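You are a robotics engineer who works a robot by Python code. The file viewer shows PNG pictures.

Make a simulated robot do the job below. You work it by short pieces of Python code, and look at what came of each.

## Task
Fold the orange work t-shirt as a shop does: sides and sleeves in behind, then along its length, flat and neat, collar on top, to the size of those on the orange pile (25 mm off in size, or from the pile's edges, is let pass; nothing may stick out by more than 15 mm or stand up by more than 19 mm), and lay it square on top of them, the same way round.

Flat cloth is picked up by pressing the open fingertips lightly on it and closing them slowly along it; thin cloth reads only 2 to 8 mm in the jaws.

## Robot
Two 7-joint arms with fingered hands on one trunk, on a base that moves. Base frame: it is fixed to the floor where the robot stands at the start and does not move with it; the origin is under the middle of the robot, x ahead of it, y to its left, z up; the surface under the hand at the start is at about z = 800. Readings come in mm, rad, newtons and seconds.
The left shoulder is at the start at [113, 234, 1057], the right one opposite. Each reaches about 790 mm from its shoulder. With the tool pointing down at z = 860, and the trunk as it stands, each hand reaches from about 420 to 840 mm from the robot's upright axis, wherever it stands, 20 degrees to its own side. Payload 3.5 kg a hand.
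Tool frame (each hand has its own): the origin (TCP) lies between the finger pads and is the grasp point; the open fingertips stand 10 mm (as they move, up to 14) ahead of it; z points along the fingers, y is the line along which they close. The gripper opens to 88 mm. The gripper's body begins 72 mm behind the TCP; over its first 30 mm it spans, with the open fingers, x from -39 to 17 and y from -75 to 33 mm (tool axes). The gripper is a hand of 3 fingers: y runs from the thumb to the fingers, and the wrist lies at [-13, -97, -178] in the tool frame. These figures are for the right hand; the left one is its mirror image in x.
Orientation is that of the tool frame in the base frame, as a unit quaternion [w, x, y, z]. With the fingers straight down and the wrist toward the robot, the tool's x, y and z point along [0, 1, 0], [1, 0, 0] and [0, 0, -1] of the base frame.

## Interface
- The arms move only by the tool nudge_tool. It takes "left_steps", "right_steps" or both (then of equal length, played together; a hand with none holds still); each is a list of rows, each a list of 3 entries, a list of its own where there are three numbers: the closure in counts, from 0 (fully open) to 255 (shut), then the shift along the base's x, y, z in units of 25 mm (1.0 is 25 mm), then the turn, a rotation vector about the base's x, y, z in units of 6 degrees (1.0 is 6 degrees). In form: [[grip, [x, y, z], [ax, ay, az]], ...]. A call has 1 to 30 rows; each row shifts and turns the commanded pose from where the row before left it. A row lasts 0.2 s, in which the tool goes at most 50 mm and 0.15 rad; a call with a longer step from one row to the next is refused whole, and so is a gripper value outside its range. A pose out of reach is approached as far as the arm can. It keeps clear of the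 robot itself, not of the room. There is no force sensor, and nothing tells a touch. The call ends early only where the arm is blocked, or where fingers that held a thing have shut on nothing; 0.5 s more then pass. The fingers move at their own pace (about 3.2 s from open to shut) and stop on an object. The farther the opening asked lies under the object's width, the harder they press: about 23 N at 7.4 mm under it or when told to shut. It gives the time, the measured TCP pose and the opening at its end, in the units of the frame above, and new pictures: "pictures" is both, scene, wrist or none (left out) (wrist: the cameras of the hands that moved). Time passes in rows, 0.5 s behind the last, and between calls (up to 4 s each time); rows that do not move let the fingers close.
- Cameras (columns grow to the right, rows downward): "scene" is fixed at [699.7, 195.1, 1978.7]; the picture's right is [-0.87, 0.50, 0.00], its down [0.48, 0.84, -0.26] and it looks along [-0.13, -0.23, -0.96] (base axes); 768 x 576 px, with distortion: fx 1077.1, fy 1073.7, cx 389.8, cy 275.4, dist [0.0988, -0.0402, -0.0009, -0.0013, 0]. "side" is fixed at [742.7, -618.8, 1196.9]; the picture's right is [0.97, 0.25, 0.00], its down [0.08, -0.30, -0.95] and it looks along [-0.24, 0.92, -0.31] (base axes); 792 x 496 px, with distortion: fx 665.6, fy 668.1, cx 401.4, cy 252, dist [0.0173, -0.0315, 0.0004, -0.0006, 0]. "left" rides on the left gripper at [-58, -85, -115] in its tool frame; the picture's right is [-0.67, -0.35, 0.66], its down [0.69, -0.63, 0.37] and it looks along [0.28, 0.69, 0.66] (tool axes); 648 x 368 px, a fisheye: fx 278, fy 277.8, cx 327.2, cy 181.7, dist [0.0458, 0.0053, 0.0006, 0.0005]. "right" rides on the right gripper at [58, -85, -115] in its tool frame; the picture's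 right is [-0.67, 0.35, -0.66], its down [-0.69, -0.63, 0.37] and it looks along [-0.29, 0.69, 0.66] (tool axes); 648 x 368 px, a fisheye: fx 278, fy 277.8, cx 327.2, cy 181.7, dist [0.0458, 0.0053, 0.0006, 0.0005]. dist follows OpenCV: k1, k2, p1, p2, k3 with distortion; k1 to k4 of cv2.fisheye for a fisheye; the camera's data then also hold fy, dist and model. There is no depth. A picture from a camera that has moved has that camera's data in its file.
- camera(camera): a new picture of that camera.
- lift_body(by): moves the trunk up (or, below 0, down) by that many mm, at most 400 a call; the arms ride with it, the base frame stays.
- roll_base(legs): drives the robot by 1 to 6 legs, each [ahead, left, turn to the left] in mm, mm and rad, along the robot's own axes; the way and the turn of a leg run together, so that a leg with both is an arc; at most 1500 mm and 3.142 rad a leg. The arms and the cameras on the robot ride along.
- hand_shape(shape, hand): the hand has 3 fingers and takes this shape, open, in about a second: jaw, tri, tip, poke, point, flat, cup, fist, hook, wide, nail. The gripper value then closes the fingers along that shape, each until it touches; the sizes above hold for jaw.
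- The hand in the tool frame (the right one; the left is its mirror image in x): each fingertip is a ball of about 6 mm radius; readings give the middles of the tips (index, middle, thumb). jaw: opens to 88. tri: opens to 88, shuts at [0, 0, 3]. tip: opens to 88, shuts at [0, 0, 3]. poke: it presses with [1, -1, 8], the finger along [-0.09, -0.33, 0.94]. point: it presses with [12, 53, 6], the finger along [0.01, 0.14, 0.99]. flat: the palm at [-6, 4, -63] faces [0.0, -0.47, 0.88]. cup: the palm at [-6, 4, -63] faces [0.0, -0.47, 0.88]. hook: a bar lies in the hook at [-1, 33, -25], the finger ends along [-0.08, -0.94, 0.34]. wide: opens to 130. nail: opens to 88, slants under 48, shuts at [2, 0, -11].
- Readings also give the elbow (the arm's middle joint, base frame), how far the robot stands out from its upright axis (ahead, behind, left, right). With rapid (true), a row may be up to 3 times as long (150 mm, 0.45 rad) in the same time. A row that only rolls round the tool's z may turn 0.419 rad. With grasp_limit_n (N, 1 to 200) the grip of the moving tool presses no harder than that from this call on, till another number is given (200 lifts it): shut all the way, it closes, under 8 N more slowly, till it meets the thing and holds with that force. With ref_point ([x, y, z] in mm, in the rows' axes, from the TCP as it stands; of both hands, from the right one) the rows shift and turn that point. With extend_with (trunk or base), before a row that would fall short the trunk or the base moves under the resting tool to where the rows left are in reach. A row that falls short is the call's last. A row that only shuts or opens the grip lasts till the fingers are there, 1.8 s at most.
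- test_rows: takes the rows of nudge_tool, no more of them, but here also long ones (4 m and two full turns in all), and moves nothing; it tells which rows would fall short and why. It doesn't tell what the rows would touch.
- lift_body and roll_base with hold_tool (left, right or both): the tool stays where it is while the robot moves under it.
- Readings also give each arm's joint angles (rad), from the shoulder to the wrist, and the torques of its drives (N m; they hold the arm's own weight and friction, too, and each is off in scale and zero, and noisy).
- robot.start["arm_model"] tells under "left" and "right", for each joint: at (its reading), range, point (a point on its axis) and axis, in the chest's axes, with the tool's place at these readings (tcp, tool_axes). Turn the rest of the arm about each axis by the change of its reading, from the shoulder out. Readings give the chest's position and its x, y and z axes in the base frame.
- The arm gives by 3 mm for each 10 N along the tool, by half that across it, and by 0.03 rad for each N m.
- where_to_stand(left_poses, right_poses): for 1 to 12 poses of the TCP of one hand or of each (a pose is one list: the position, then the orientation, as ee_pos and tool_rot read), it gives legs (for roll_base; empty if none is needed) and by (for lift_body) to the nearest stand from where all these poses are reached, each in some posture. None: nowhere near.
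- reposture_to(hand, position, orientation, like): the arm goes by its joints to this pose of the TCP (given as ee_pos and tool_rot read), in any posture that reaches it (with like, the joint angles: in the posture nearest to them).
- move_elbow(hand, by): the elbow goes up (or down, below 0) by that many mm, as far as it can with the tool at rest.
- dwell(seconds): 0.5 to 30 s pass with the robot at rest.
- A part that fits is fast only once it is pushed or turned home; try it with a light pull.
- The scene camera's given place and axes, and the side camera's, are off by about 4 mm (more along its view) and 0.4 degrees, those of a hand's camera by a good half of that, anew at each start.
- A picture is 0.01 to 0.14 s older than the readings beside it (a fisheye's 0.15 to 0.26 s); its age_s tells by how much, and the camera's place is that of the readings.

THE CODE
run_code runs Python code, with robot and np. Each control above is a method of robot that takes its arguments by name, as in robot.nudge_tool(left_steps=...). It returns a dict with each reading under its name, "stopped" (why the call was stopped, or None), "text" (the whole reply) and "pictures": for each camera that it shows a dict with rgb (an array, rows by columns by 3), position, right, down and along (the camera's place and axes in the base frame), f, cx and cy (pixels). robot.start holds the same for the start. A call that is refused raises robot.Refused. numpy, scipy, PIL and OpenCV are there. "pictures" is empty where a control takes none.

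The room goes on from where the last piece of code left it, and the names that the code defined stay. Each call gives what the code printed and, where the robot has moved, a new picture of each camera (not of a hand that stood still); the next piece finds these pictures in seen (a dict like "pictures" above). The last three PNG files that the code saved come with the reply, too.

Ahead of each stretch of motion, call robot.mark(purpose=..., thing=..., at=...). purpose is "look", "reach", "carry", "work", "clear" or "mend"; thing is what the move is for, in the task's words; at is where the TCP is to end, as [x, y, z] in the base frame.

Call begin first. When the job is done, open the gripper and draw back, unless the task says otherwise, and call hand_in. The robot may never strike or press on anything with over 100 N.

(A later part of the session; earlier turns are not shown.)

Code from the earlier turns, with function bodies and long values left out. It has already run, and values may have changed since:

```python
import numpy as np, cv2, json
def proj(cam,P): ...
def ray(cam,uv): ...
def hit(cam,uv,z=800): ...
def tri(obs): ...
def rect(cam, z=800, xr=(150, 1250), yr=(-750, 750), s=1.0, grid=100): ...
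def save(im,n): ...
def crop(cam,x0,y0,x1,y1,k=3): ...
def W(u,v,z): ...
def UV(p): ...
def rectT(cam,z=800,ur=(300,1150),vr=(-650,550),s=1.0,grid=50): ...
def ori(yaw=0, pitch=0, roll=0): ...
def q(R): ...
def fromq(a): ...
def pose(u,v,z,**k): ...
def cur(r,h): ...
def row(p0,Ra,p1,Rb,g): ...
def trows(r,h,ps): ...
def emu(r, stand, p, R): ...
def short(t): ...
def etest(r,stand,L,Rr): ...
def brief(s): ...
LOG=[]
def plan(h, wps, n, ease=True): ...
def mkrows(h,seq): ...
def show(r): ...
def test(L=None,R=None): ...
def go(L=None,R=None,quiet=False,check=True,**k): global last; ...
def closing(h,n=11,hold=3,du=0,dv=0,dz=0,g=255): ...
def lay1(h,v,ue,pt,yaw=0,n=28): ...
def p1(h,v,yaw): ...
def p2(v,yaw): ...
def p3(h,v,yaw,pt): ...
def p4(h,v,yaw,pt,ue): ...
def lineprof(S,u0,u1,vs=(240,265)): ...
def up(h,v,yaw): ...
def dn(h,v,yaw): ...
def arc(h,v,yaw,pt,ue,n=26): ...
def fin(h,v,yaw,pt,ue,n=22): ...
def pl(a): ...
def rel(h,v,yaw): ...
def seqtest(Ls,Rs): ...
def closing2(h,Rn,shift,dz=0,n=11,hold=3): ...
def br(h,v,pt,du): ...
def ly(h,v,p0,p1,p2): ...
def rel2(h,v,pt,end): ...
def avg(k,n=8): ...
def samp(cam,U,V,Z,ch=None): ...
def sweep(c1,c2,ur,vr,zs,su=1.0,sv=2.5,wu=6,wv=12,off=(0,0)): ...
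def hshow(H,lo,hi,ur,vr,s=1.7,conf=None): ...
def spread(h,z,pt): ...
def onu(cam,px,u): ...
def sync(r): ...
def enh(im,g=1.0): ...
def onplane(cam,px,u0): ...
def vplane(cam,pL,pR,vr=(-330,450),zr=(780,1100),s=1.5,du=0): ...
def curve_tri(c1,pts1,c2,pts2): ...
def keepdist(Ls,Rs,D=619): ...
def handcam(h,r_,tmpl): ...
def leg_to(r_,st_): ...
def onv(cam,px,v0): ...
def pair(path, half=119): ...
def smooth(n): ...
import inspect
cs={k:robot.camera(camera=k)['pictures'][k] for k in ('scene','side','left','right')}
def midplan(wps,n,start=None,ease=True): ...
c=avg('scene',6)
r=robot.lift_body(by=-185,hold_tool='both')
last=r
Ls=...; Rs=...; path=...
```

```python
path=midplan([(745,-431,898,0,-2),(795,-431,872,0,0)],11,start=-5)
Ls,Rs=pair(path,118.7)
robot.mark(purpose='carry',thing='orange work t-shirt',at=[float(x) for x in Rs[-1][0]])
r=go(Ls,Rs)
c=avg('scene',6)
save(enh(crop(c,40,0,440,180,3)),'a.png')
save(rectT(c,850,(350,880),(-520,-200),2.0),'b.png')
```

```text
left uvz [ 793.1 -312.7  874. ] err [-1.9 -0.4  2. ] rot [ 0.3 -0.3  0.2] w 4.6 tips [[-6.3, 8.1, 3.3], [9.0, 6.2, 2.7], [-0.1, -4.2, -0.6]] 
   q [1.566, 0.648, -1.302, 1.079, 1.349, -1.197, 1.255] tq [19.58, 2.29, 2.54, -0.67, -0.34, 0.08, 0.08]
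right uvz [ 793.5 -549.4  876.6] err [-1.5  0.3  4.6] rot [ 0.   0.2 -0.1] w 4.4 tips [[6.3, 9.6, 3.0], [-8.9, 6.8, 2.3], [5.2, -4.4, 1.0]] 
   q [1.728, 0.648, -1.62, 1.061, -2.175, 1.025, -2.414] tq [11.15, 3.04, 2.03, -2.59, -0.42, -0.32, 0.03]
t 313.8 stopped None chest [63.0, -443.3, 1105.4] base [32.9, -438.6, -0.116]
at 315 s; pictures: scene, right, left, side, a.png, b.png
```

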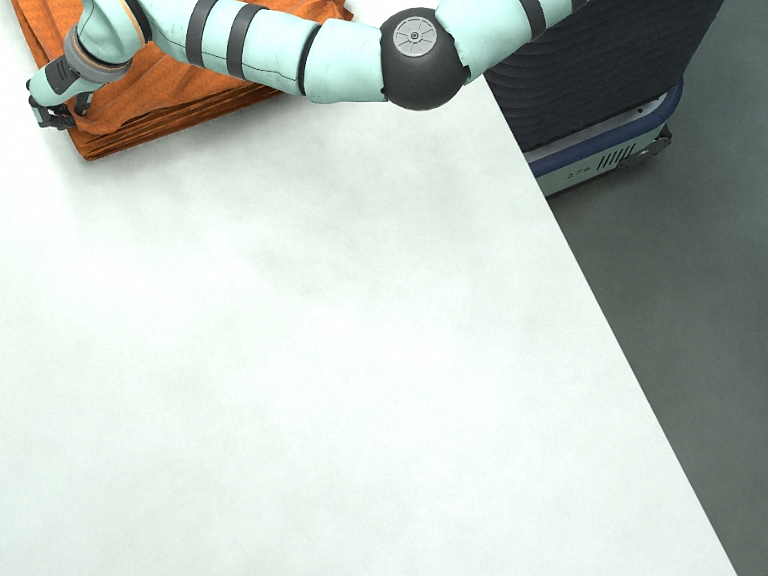

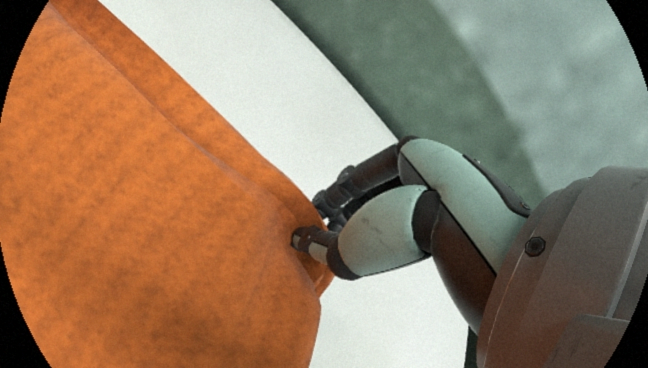

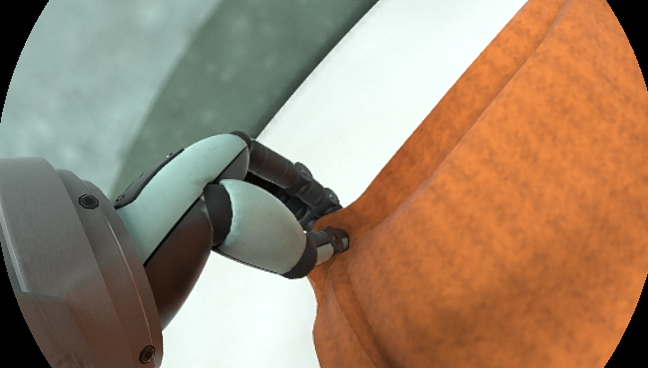

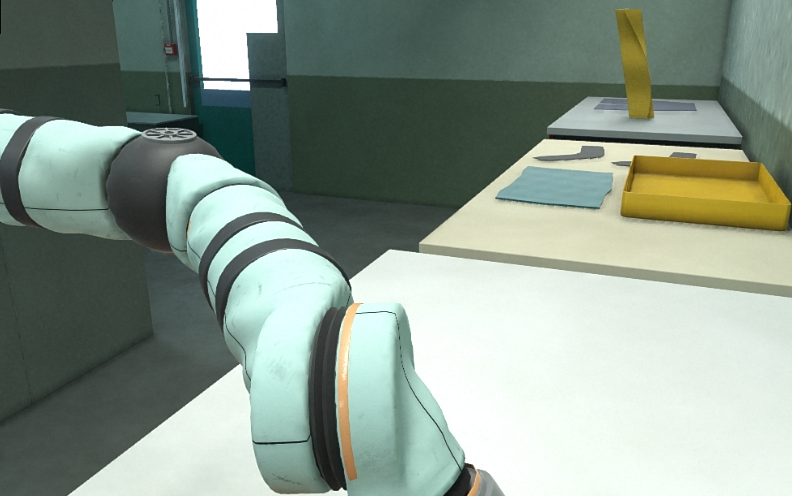

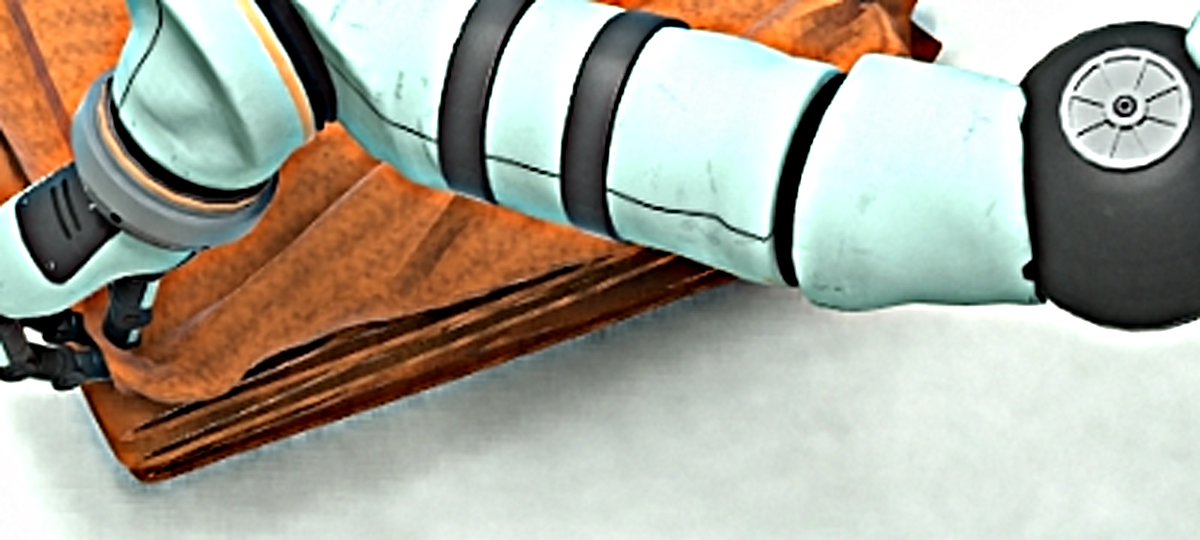

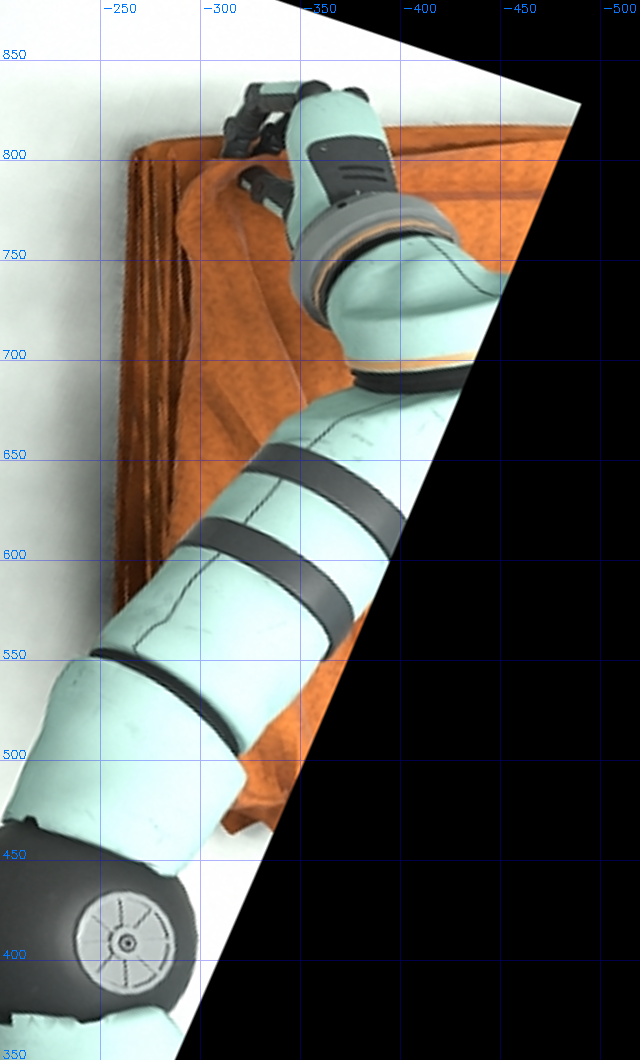

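```python
def overlay(c,k=2.5,z=846,extra=()):
    im=cv2.resize(c['rgb'],None,fx=k,fy=k,interpolation=cv2.INTER_CUBIC); im=enh(im)
    pts=[(488,-288),(812,-288),(816,-572),(488,-572),(457,-490),(457,-370),(488,-288)]
    def line(pts,z,col):
        for a,b in zip(pts[:-1],pts[1:]):
            P=np.array([W(a[0]+(b[0]-a[0])*t,a[1]+(b[1]-a[1])*t,z) for t in np.linspace(0,1,40)])
            d=(P-np.array(c['position']))@np.array(c['along'])
            q=proj(c,P)
            for p_,dd in zip(q,d):
                if dd>5 and np.all(np.abs(p_)<5000): cv2.circle(im,(int((p_[0]+.5)*k),int((p_[1]+.5)*k)),2,col,-1)
    line(pts,z,(0,0,255))
    for e in extra: line(*e)
    return im
cl=avg('left',4);cr=avg('right',4)
save(overlay(cl,2),'a.png');save(overlay(cr,2),'b.png')
```

```text
at 321 s; pictures: a.png, b.png
```

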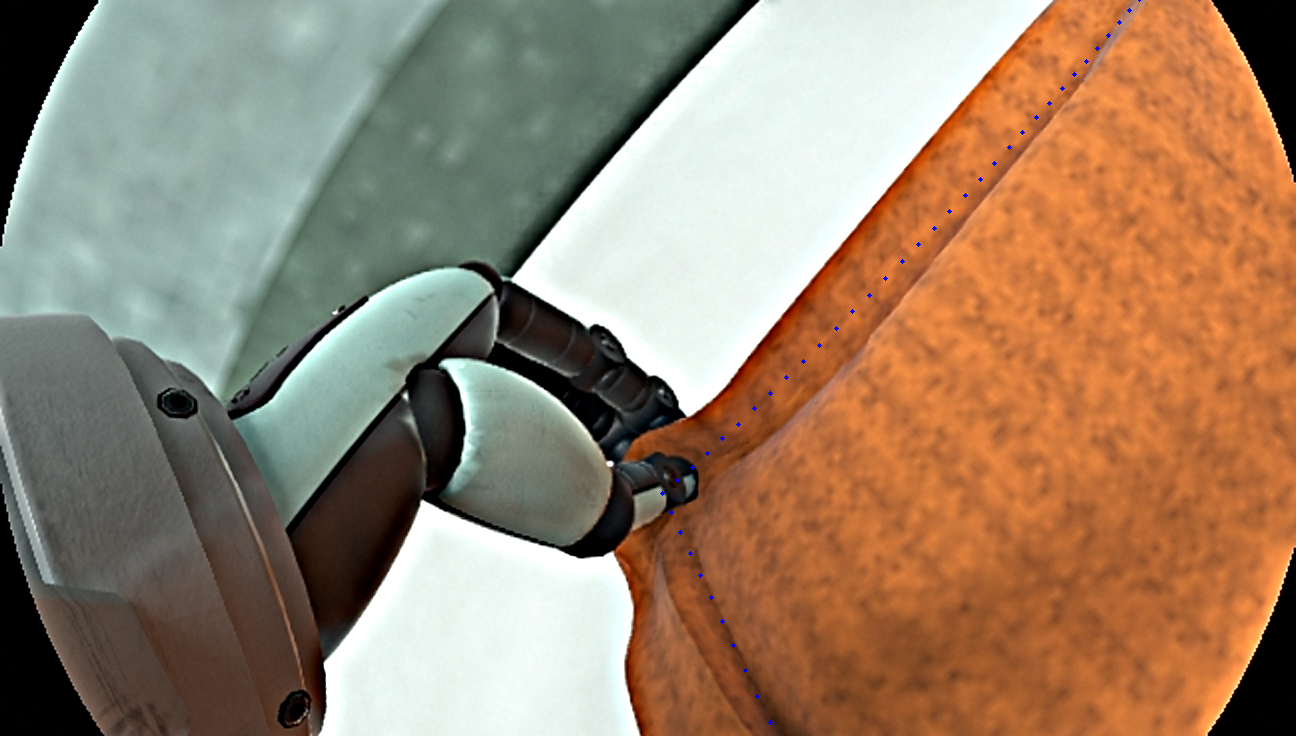

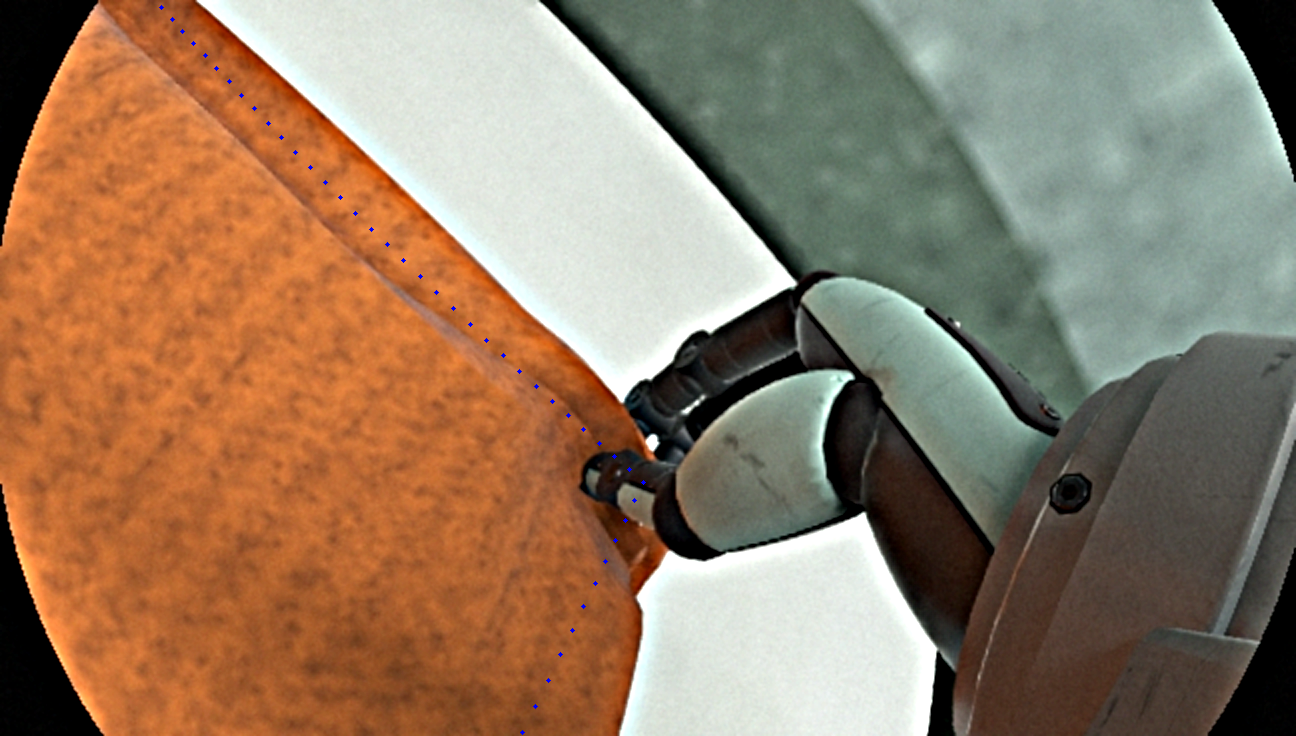

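```python
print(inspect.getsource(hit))
for nm,c_,pts in (('L',cl,[(618,550),(633,610),(627,660),(638,730),(800,295),(1000,55)]),('R',cr,[(665,550),(638,597),(642,630),(632,690),(620,733),(520,300),(300,90)])):
    print(nm,UV(np.array(c_['position'])).round(0))
    for p in pts:
        print(p,[tuple(UV(hit(c_,p[0]/2-.5,p[1]/2-.5,z))[:2].round(0)) if True else 0 for z in (850,860,870,880)])
```

```text
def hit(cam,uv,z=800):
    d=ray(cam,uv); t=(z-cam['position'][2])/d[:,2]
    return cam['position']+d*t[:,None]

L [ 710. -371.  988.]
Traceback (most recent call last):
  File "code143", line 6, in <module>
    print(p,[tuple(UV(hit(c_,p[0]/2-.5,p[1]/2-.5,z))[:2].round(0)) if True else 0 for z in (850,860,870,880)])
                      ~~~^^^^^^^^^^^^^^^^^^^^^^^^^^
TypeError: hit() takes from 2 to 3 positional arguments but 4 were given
at 321 s; pictures: none, as the robot has not moved
```

```python
for nm,c_,pts in (('L',cl,[(618,550),(633,610),(627,660),(638,730),(800,295),(1000,55)]),('R',cr,[(665,550),(638,597),(642,630),(632,690),(620,733),(520,300),(300,90)])):
    print(nm,UV(np.array(c_['position'])).round(0))
    for p in pts:
        print(p,[UV(hit(c_,np.array([[p[0]/2-.5,p[1]/2-.5]]),z))[0,:2].round(0).tolist() for z in (850,860,870,880)])
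```

```text
L [ 710. -371.  988.]
(618, 550) [[804.0, -264.0], [797.0, -272.0], [790.0, -280.0], [783.0, -288.0]]
(633, 610) [[781.0, -261.0], [776.0, -269.0], [771.0, -277.0], [766.0, -285.0]]
(627, 660) [[768.0, -252.0], [764.0, -260.0], [759.0, -269.0], [755.0, -278.0]]
(638, 730) [[745.0, -246.0], [743.0, -255.0], [740.0, -264.0], [738.0, -273.0]]
(800, 295) [[830.0, -367.0], [821.0, -367.0], [812.0, -368.0], [804.0, -368.0]]
(1000, 55) [[841.0, -478.0], [831.0, -470.0], [822.0, -462.0], [812.0, -455.0]]
R [ 710. -491.  992.]
(665, 550) [[798.0, -589.0], [791.0, -582.0], [785.0, -575.0], [779.0, -568.0]]
(638, 597) [[777.0, -586.0], [772.0, -579.0], [768.0, -573.0], [763.0, -566.0]]
(642, 630) [[769.0, -592.0], [765.0, -585.0], [760.0, -578.0], [756.0, -571.0]]
(632, 690) [[750.0, -598.0], [747.0, -590.0], [744.0, -583.0], [741.0, -575.0]]
(620, 733) [[736.0, -600.0], [734.0, -592.0], [733.0, -584.0], [731.0, -577.0]]
(520, 300) [[833.0, -498.0], [825.0, -498.0], [816.0, -497.0], [807.0, -497.0]]
(300, 90) [[829.0, -393.0], [821.0, -400.0], [812.0, -407.0], [804.0, -414.0]]
at 321 s; pictures: none, as the robot has not moved
```

```python
def big(c,x,y,k=10,r=25):
    im=cv2.resize(c['rgb'][y-r:y+r,x-r:x+r],None,fx=k,fy=k,interpolation=cv2.INTER_CUBIC)
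    for i in range(-20,21,10):
        cv2.putText(im,str(x+i),(int((i+r)*k),12),0,0.4,(0,0,255),1); cv2.line(im,(int((i+r+.5)*k),0),(int((i+r+.5)*k),2*r*k),(0,0,255),1)
        cv2.putText(im,str(y+i),(0,int((i+r)*k)),0,0.4,(0,0,255),1); cv2.line(im,(0,int((i+r+.5)*k)),(2*r*k,int((i+r+.5)*k)),(0,0,255),1)
    return im
A=np.hstack([big(cs['left'],340,140),big(cs['right'],220,40),big(cs['scene'],90,150)])
B=np.hstack([big(cs['left'],440,40),big(cs['right'],310,140),big(cs['scene'],330,60)])
save(np.vstack([A,B]),'a.png')
```

```text
at 321 s; pictures: a.png
```

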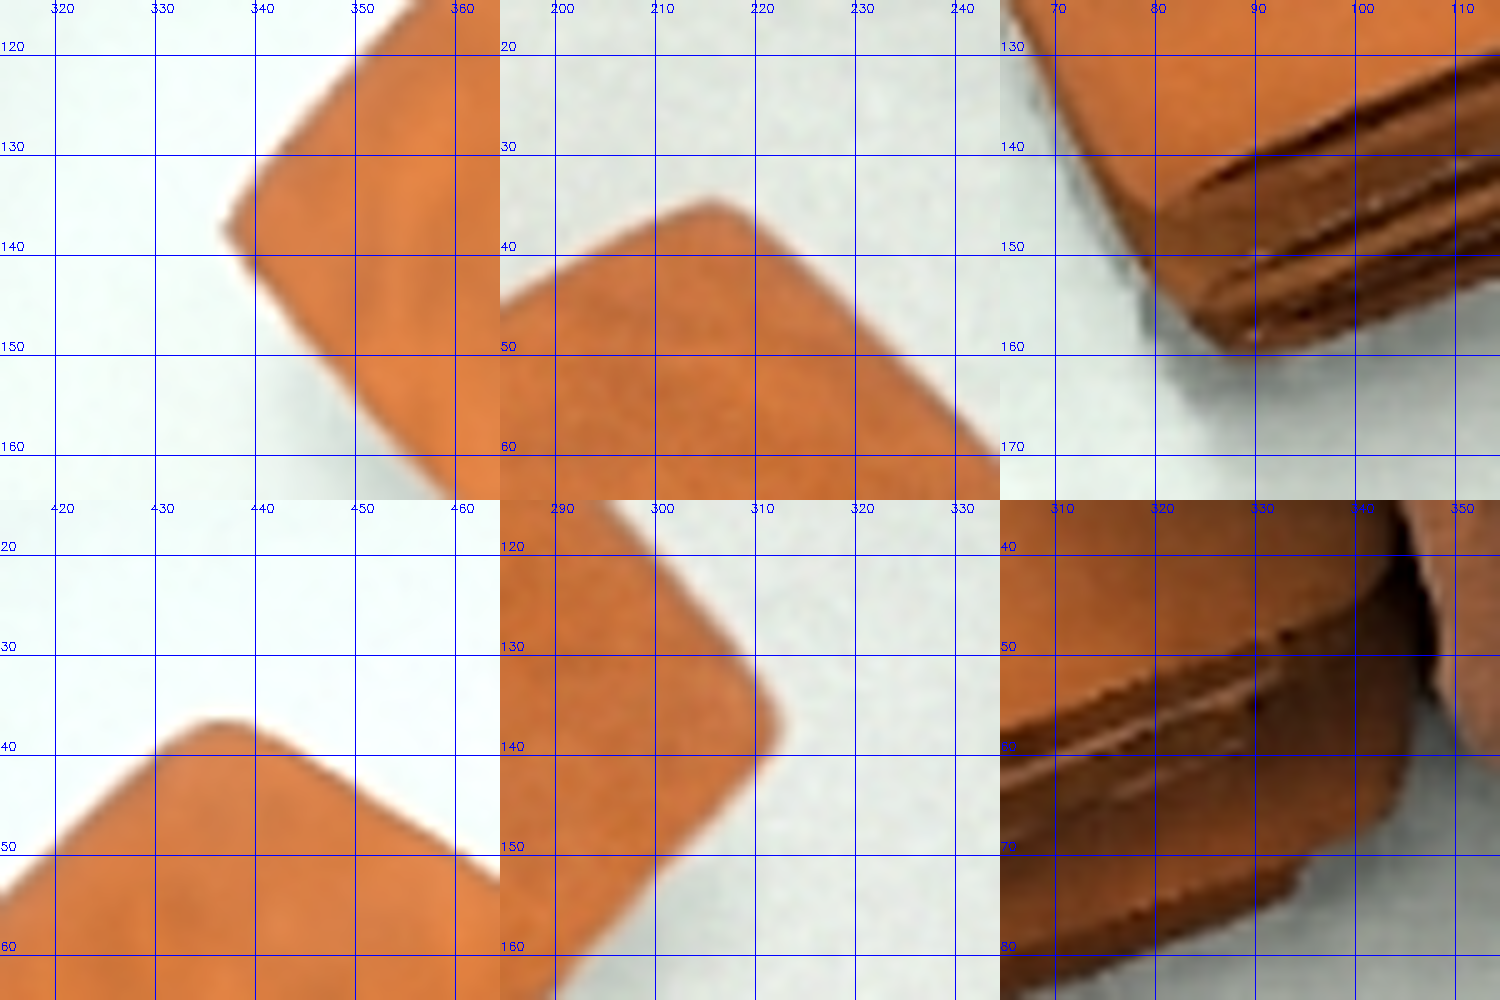

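```python
for obs in ([(cs['left'],(337,137.3)),(cs['right'],(215.5,34.5))],[(cs['left'],(337,137.3)),(cs['right'],(215.5,34.5)),(cs['scene'],(79.5,145.5))],[(cs['left'],(337,137.3)),(cs['scene'],(79.5,145.5))],[(cs['right'],(215.5,34.5)),(cs['scene'],(79.5,145.5))],[(cs['left'],(436,36.3)),(cs['right'],(312.8,137))]):
    p,e=tri(obs); print(UV(p).round(1),e)
print(UV(hit(cs['scene'],np.array([[88,160.],[334,72]]),800)))
print(UV(np.array(cs['scene']['position'])))
```

```text
[ 810.8 -281.8  842.8] [[0.9, 0.8], [0.9, -0.9]]
[ 805.2 -284.8  850. ] [[1.3, -0.0], [0.9, -1.3], [1.2, 0.8]]
[ 805.3 -283.9  853.4] [[-0.0, -0.4], [0.6, 0.3]]
[ 805. -286.  848.] [[0.9, -0.1], [1.5, 0.5]]
[ 813.7 -555.1  841.2] [[0.9, 0.8], [0.8, -0.8]]
[[ 809.11992167 -290.1778343   800.        ]
 [ 504.52656035 -281.11107462  800.        ]]
[ 673.11628041  273.05415772 1978.7       ]
at 321 s; pictures: none, as the robot has not moved
```

```python
c0=robot.start['pictures']['scene']
save(np.vstack([crop(c0,270,0,400,90,8),crop(c,270,0,400,90,8)]),'a.png')
save(np.hstack([rectT(c0,850,(420,620),(-400,-230),3.5),rectT(c,850,(420,620),(-400,-230),3.5)]),'b.png')
```

```text
at 321 s; pictures: a.png, b.png
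```

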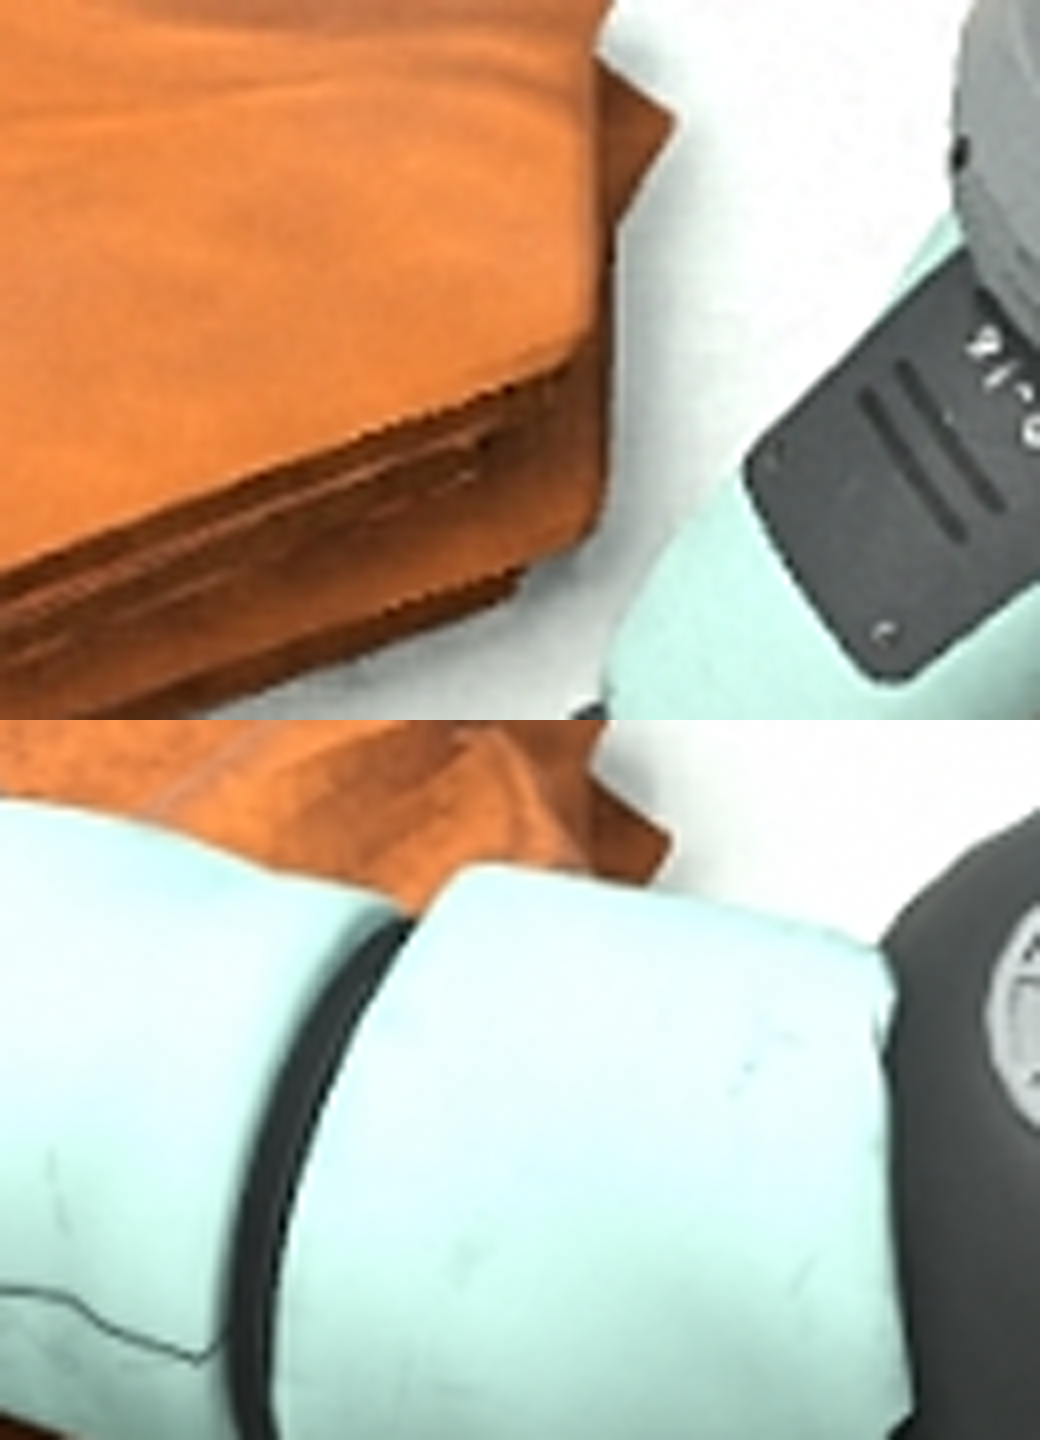

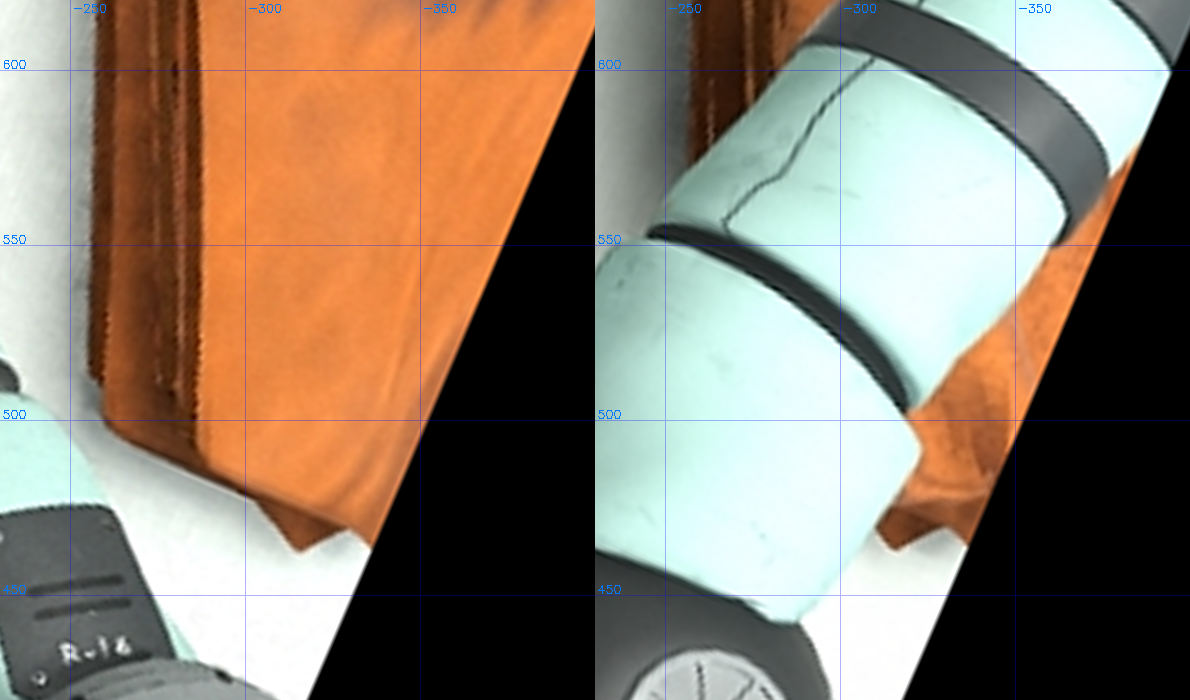

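```python
TM={'left':(cl,cur(last,'left')),'right':(cr,cur(last,'right'))}
def fakecam(h,p,R):
    tm,(p0,R0_)=TM[h]; T=R*R0_.inv(); c=dict(tm)
    c['position']=p+T.apply(np.array(tm['position'])-p0)
    for k in ('right','down','along'): c[k]=T.apply(np.array(tm[k]))
    return c
ims=[]
for (u,z,pit,hv,yw) in ((560,1030,-15,150,0),(540,1030,-10,170,-15)):
    row=[]
    for h,sg in (('left',1),('right',-1)):
        f=fakecam(h,W(u,-428+sg*hv,z),ori(sg*yw,pit)); row.append(overlay(f,1.1,865))
    ims.append(np.hstack(row))
    Ls=plan('left',[(808,-313,878,None,140,2),(800,-308,930,None,140,4),(u,-428+hv,z,ori(yw,pit),140,12)],16)
    Rs=plan('right',[(808,-549,880,None,140,2),(800,-552,930,None,140,4),(u,-428-hv,z,ori(-yw,pit),140,12)],16)
    print(test(Ls,Rs))
save(np.vstack(ims),'a.png')
```

```text
Traceback (most recent call last):
  File "code148", line 16, in <module>
    print(test(Ls,Rs))
          ~~~~^^^^^^^
  File "code9", line 36, in test
    kw={h+'_steps':mkrows(h,s) for h,s in (('left',L),('right',R)) if s}
                   ~~~~~~^^^^^
  File "code9", line 28, in mkrows
    for p1,R1,g in seq: out.append(row(p,R,p1,R1,g));p,R=p1,R1
                                   ~~~^^^^^^^^^^^^^
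TypeError: 'list' object is not callable
at 321 s; pictures: none, as the robot has not moved
```

```python
import linecache
import re
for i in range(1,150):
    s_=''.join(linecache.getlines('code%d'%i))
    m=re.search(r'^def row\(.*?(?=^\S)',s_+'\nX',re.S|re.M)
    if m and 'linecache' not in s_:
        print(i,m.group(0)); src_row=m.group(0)
exec(src_row)
print(row(W(0,0,0),ori(),W(25,0,0),ori(6,0),10))
ims=[]
for (u,z,pit,hv,yw) in ((560,1030,-15,150,0),(540,1030,-10,170,-15)):
    rw=[]
    for h,sg in (('left',1),('right',-1)):
        f=fakecam(h,W(u,-428+sg*hv,z),ori(sg*yw,pit)); rw.append(overlay(f,1.1,865))
    ims.append(np.hstack(rw))
    Ls=plan('left',[(808,-313,878,None,140,2),(800,-308,930,None,140,4),(u,-428+hv,z,ori(yw,pit),140,12)],16)
    Rs=plan('right',[(808,-549,880,None,140,2),(800,-552,930,None,140,4),(u,-428-hv,z,ori(-yw,pit),140,12)],16)
    print(test(Ls,Rs))
save(np.vstack(ims),'a.png')
```

```text
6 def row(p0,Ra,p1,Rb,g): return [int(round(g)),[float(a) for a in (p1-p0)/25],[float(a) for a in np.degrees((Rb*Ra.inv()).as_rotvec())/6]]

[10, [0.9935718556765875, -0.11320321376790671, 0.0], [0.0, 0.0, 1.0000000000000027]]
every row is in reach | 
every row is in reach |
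at 325 s; pictures: scene, side, a.png
```

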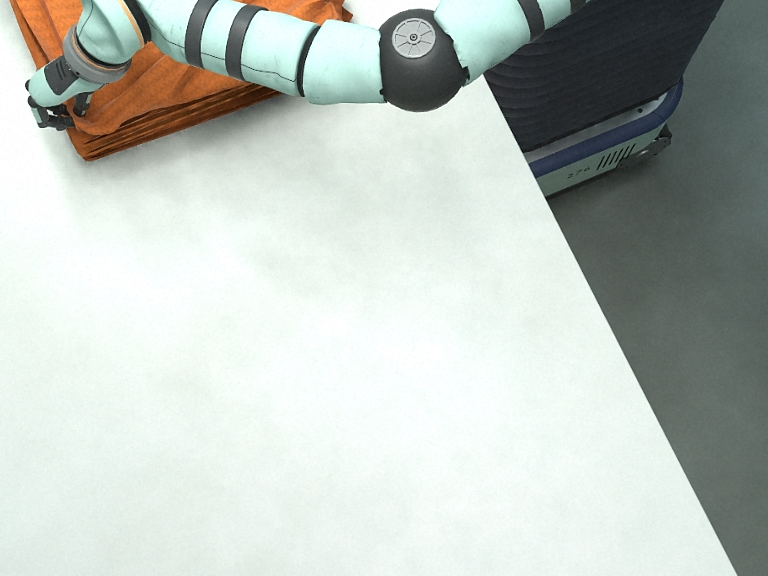

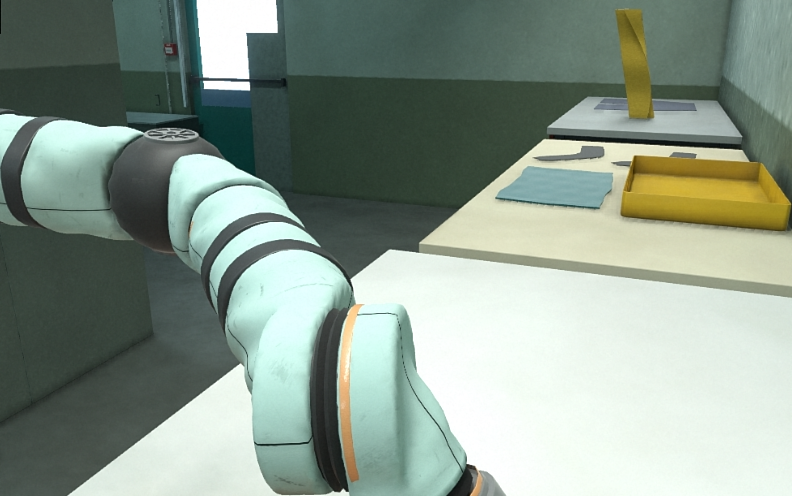

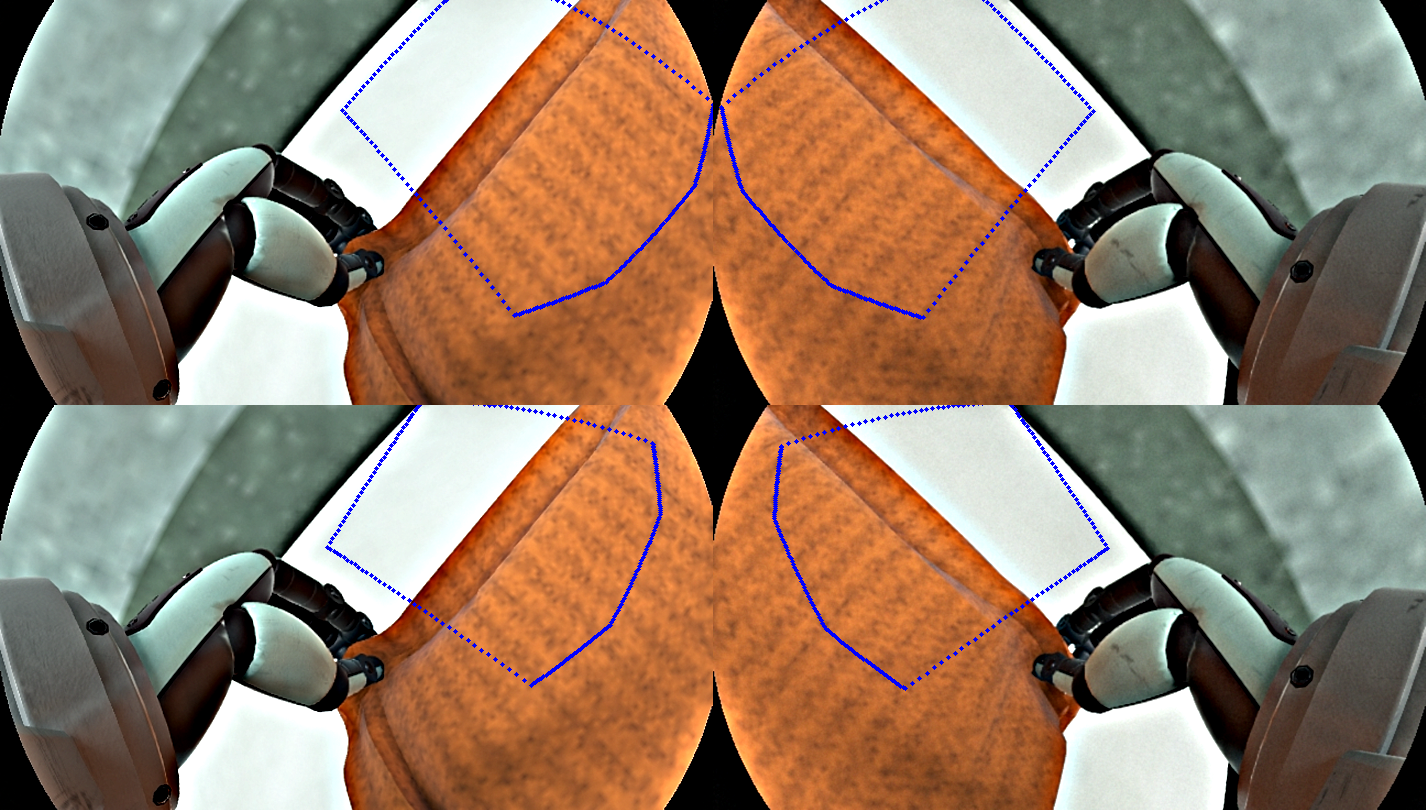

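```python
Ls=plan('left',[(800,-312.5,876,None,215,2),(811,-312.5,878,None,150,6),(810,-311,915,None,150,9),(740,-298,985,ori(-4,-3),150,13),(540,-428+155,1035,ori(-14,-10),150,21)],23,ease=False)
Rs=plan('right',[(800,-549.5,878,None,215,2),(811,-549.5,880,None,150,6),(810,-551,917,None,150,9),(740,-562,985,ori(4,-3),150,13),(540,-428-155,1035,ori(14,-10),150,21)],23,ease=False)
robot.mark(purpose='clear',thing='orange work t-shirt',at=[float(x) for x in Rs[-1][0]])
r=go(Ls,Rs)
```

```text
left uvz [ 539.8 -273.4 1034.3] err [-0.2 -0.4 -0.7] rot [-0.  -0.1 -0. ] w 35.0 tips [[-5.4, 24.4, 3.8], [9.1, 24.1, 2.8], [0.4, -24.9, 3.2]] 
   q [1.81, 1.337, -1.194, 2.178, 2.018, -1.642, 1.548] tq [14.3, 0.78, 3.29, -1.55, -0.18, -0.03, 0.01]
right uvz [ 539.5 -583.3 1033.9] err [-0.5 -0.3 -1.1] rot [-0.2 -0.3 -0.2] w 37.0 tips [[4.6, 24.4, 2.9], [-8.9, 23.6, 3.8], [-0.3, -25.5, 2.4]] 
   q [2.101, 1.332, -1.545, 2.176, -1.977, 1.436, -2.461] tq [10.75, 1.62, 5.02, -3.4, -0.31, -0.22, 0.01]
t 331.3 stopped None chest [66.3, -443.7, 1104.6] base [33.0, -438.7, -0.116]
at 331 s; pictures: scene, right, left, side
```

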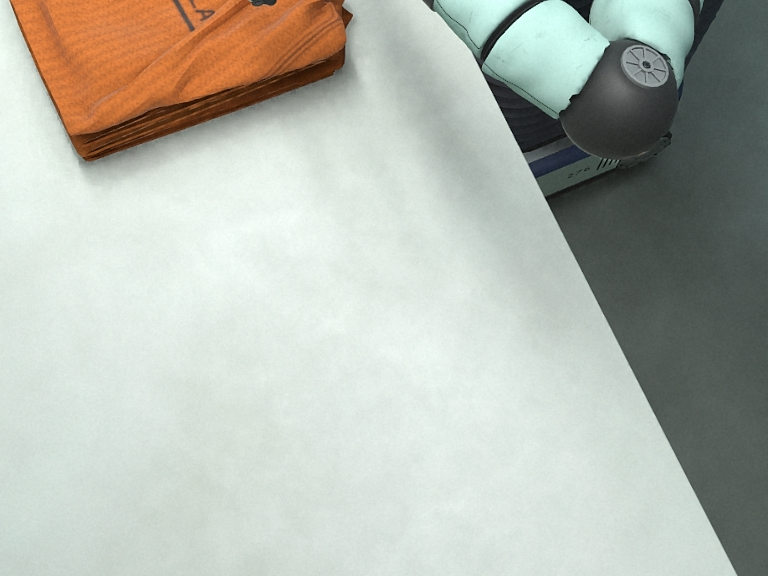

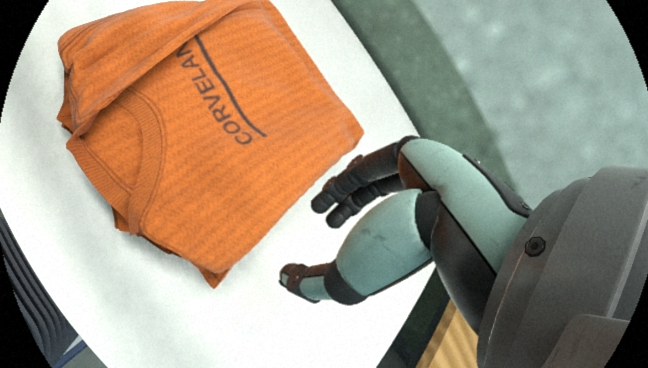

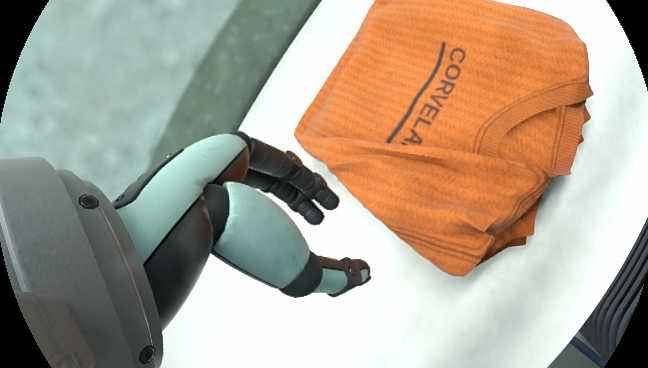

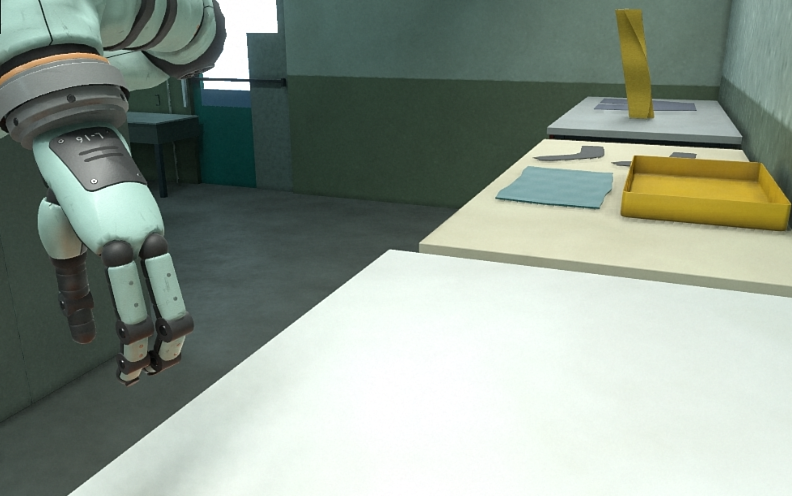

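```python
cl=avg('left',8);cr=avg('right',8);c=avg('scene',6)
V1=(cl,cr,c)
save(np.hstack([rectT(x,865,(420,850),(-610,-250),2.0) for x in (cl,cr)]),'a.png')
save(enh(crop(cl,280,0,620,300,3.5)),'b.png')
save(enh(crop(cr,40,0,380,300,3.5)),'c.png')
```

```text
at 331 s; pictures: a.png, b.png, c.png
```

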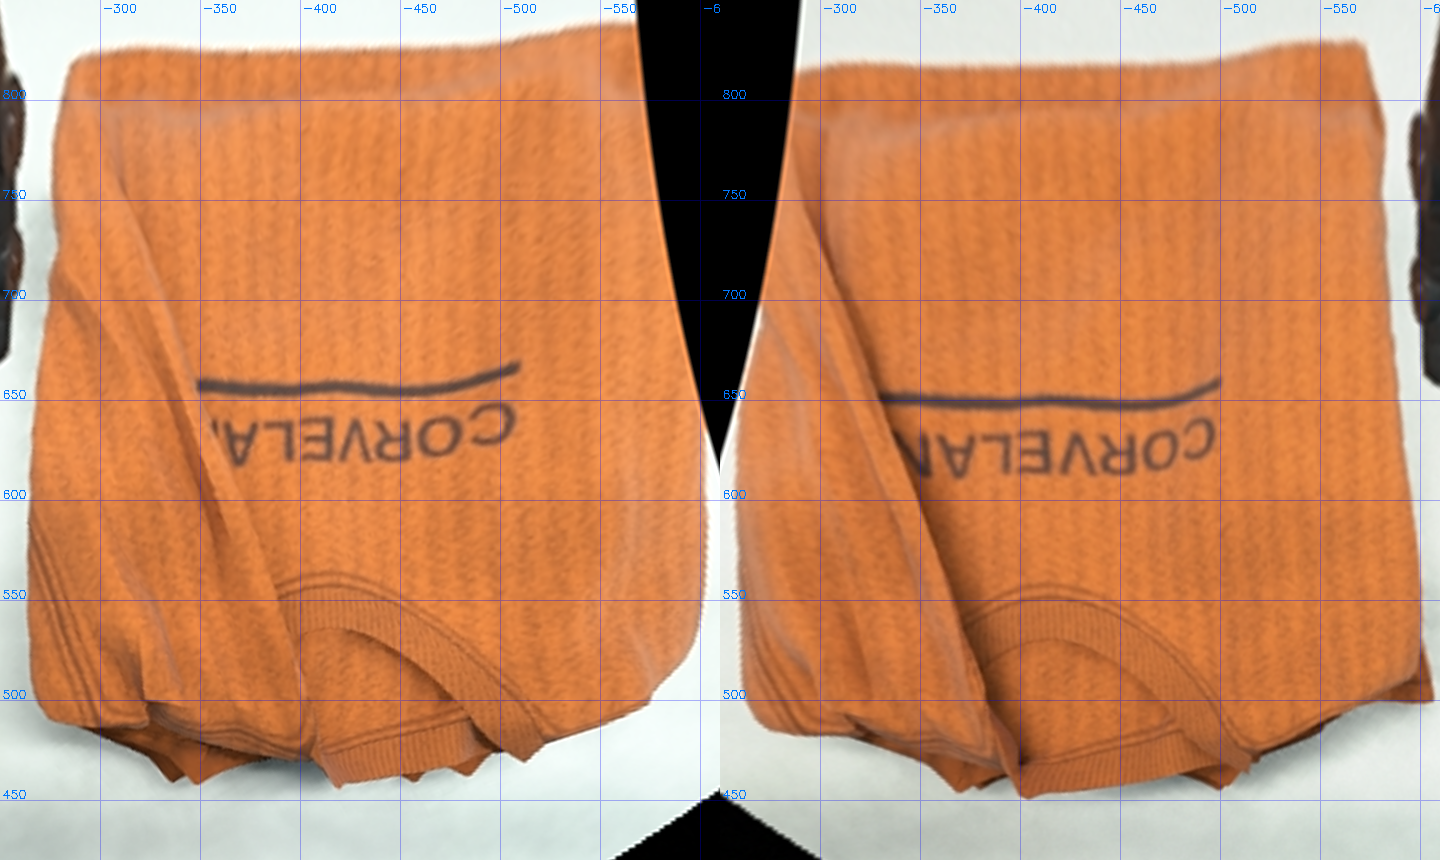

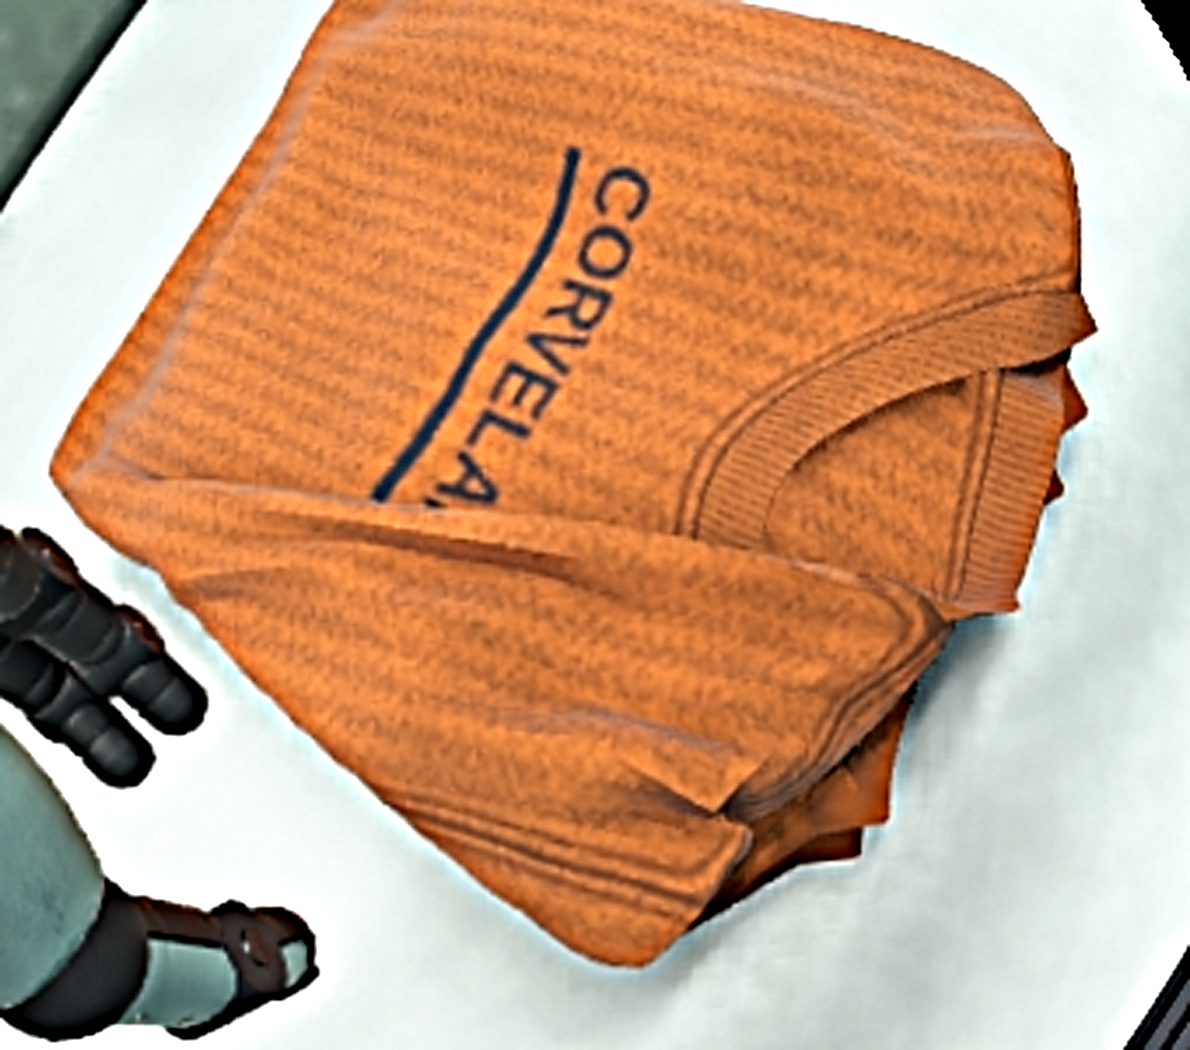

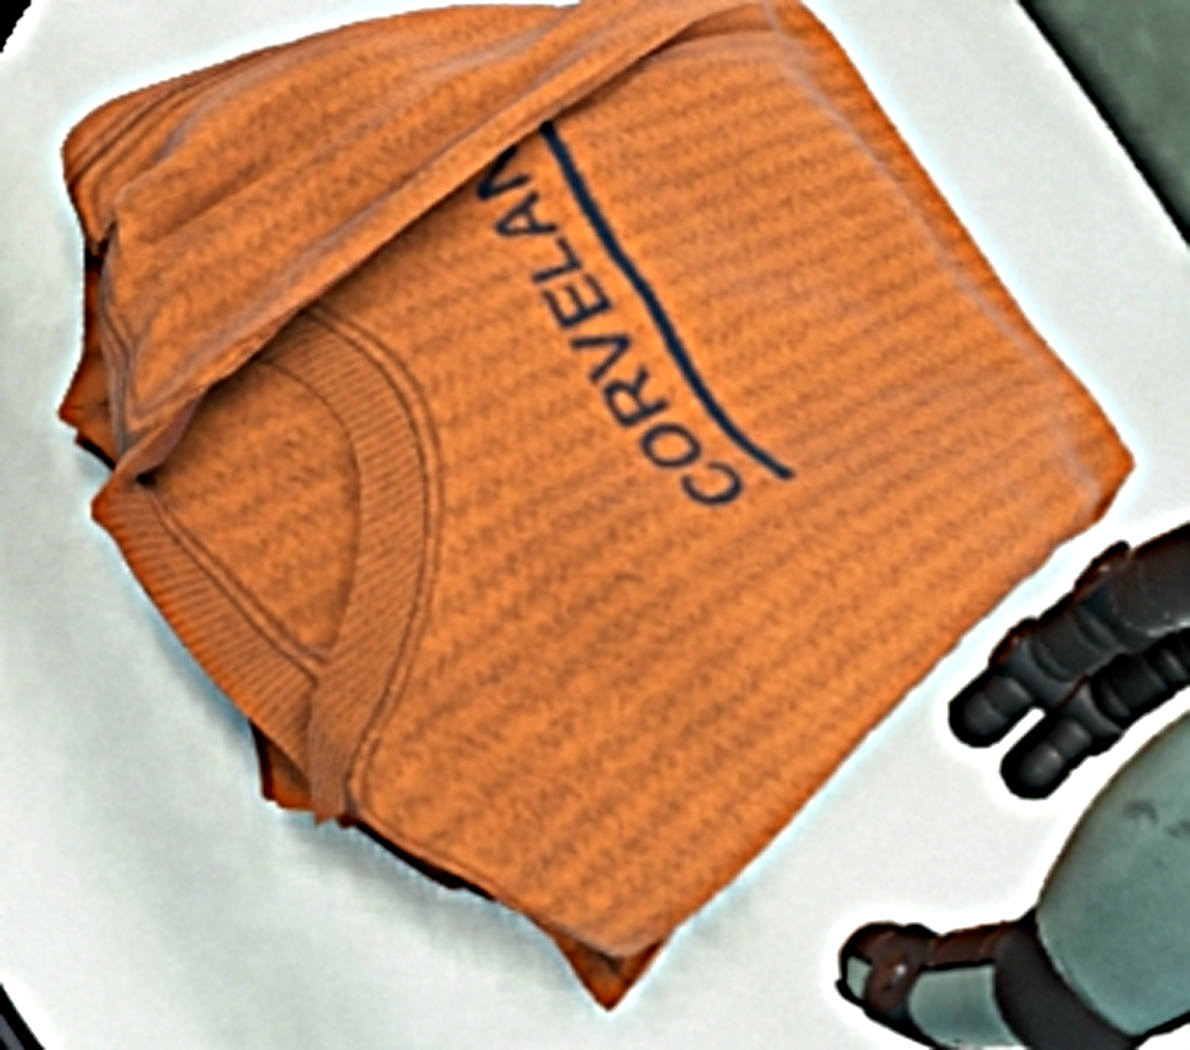

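```python
save(enh(crop(c,0,0,380,180,3.5)),'a.png')
save(rectT(c,865,(420,850),(-520,-250),2.4),'b.png')
```

```text
at 331 s; pictures: a.png, b.png
```

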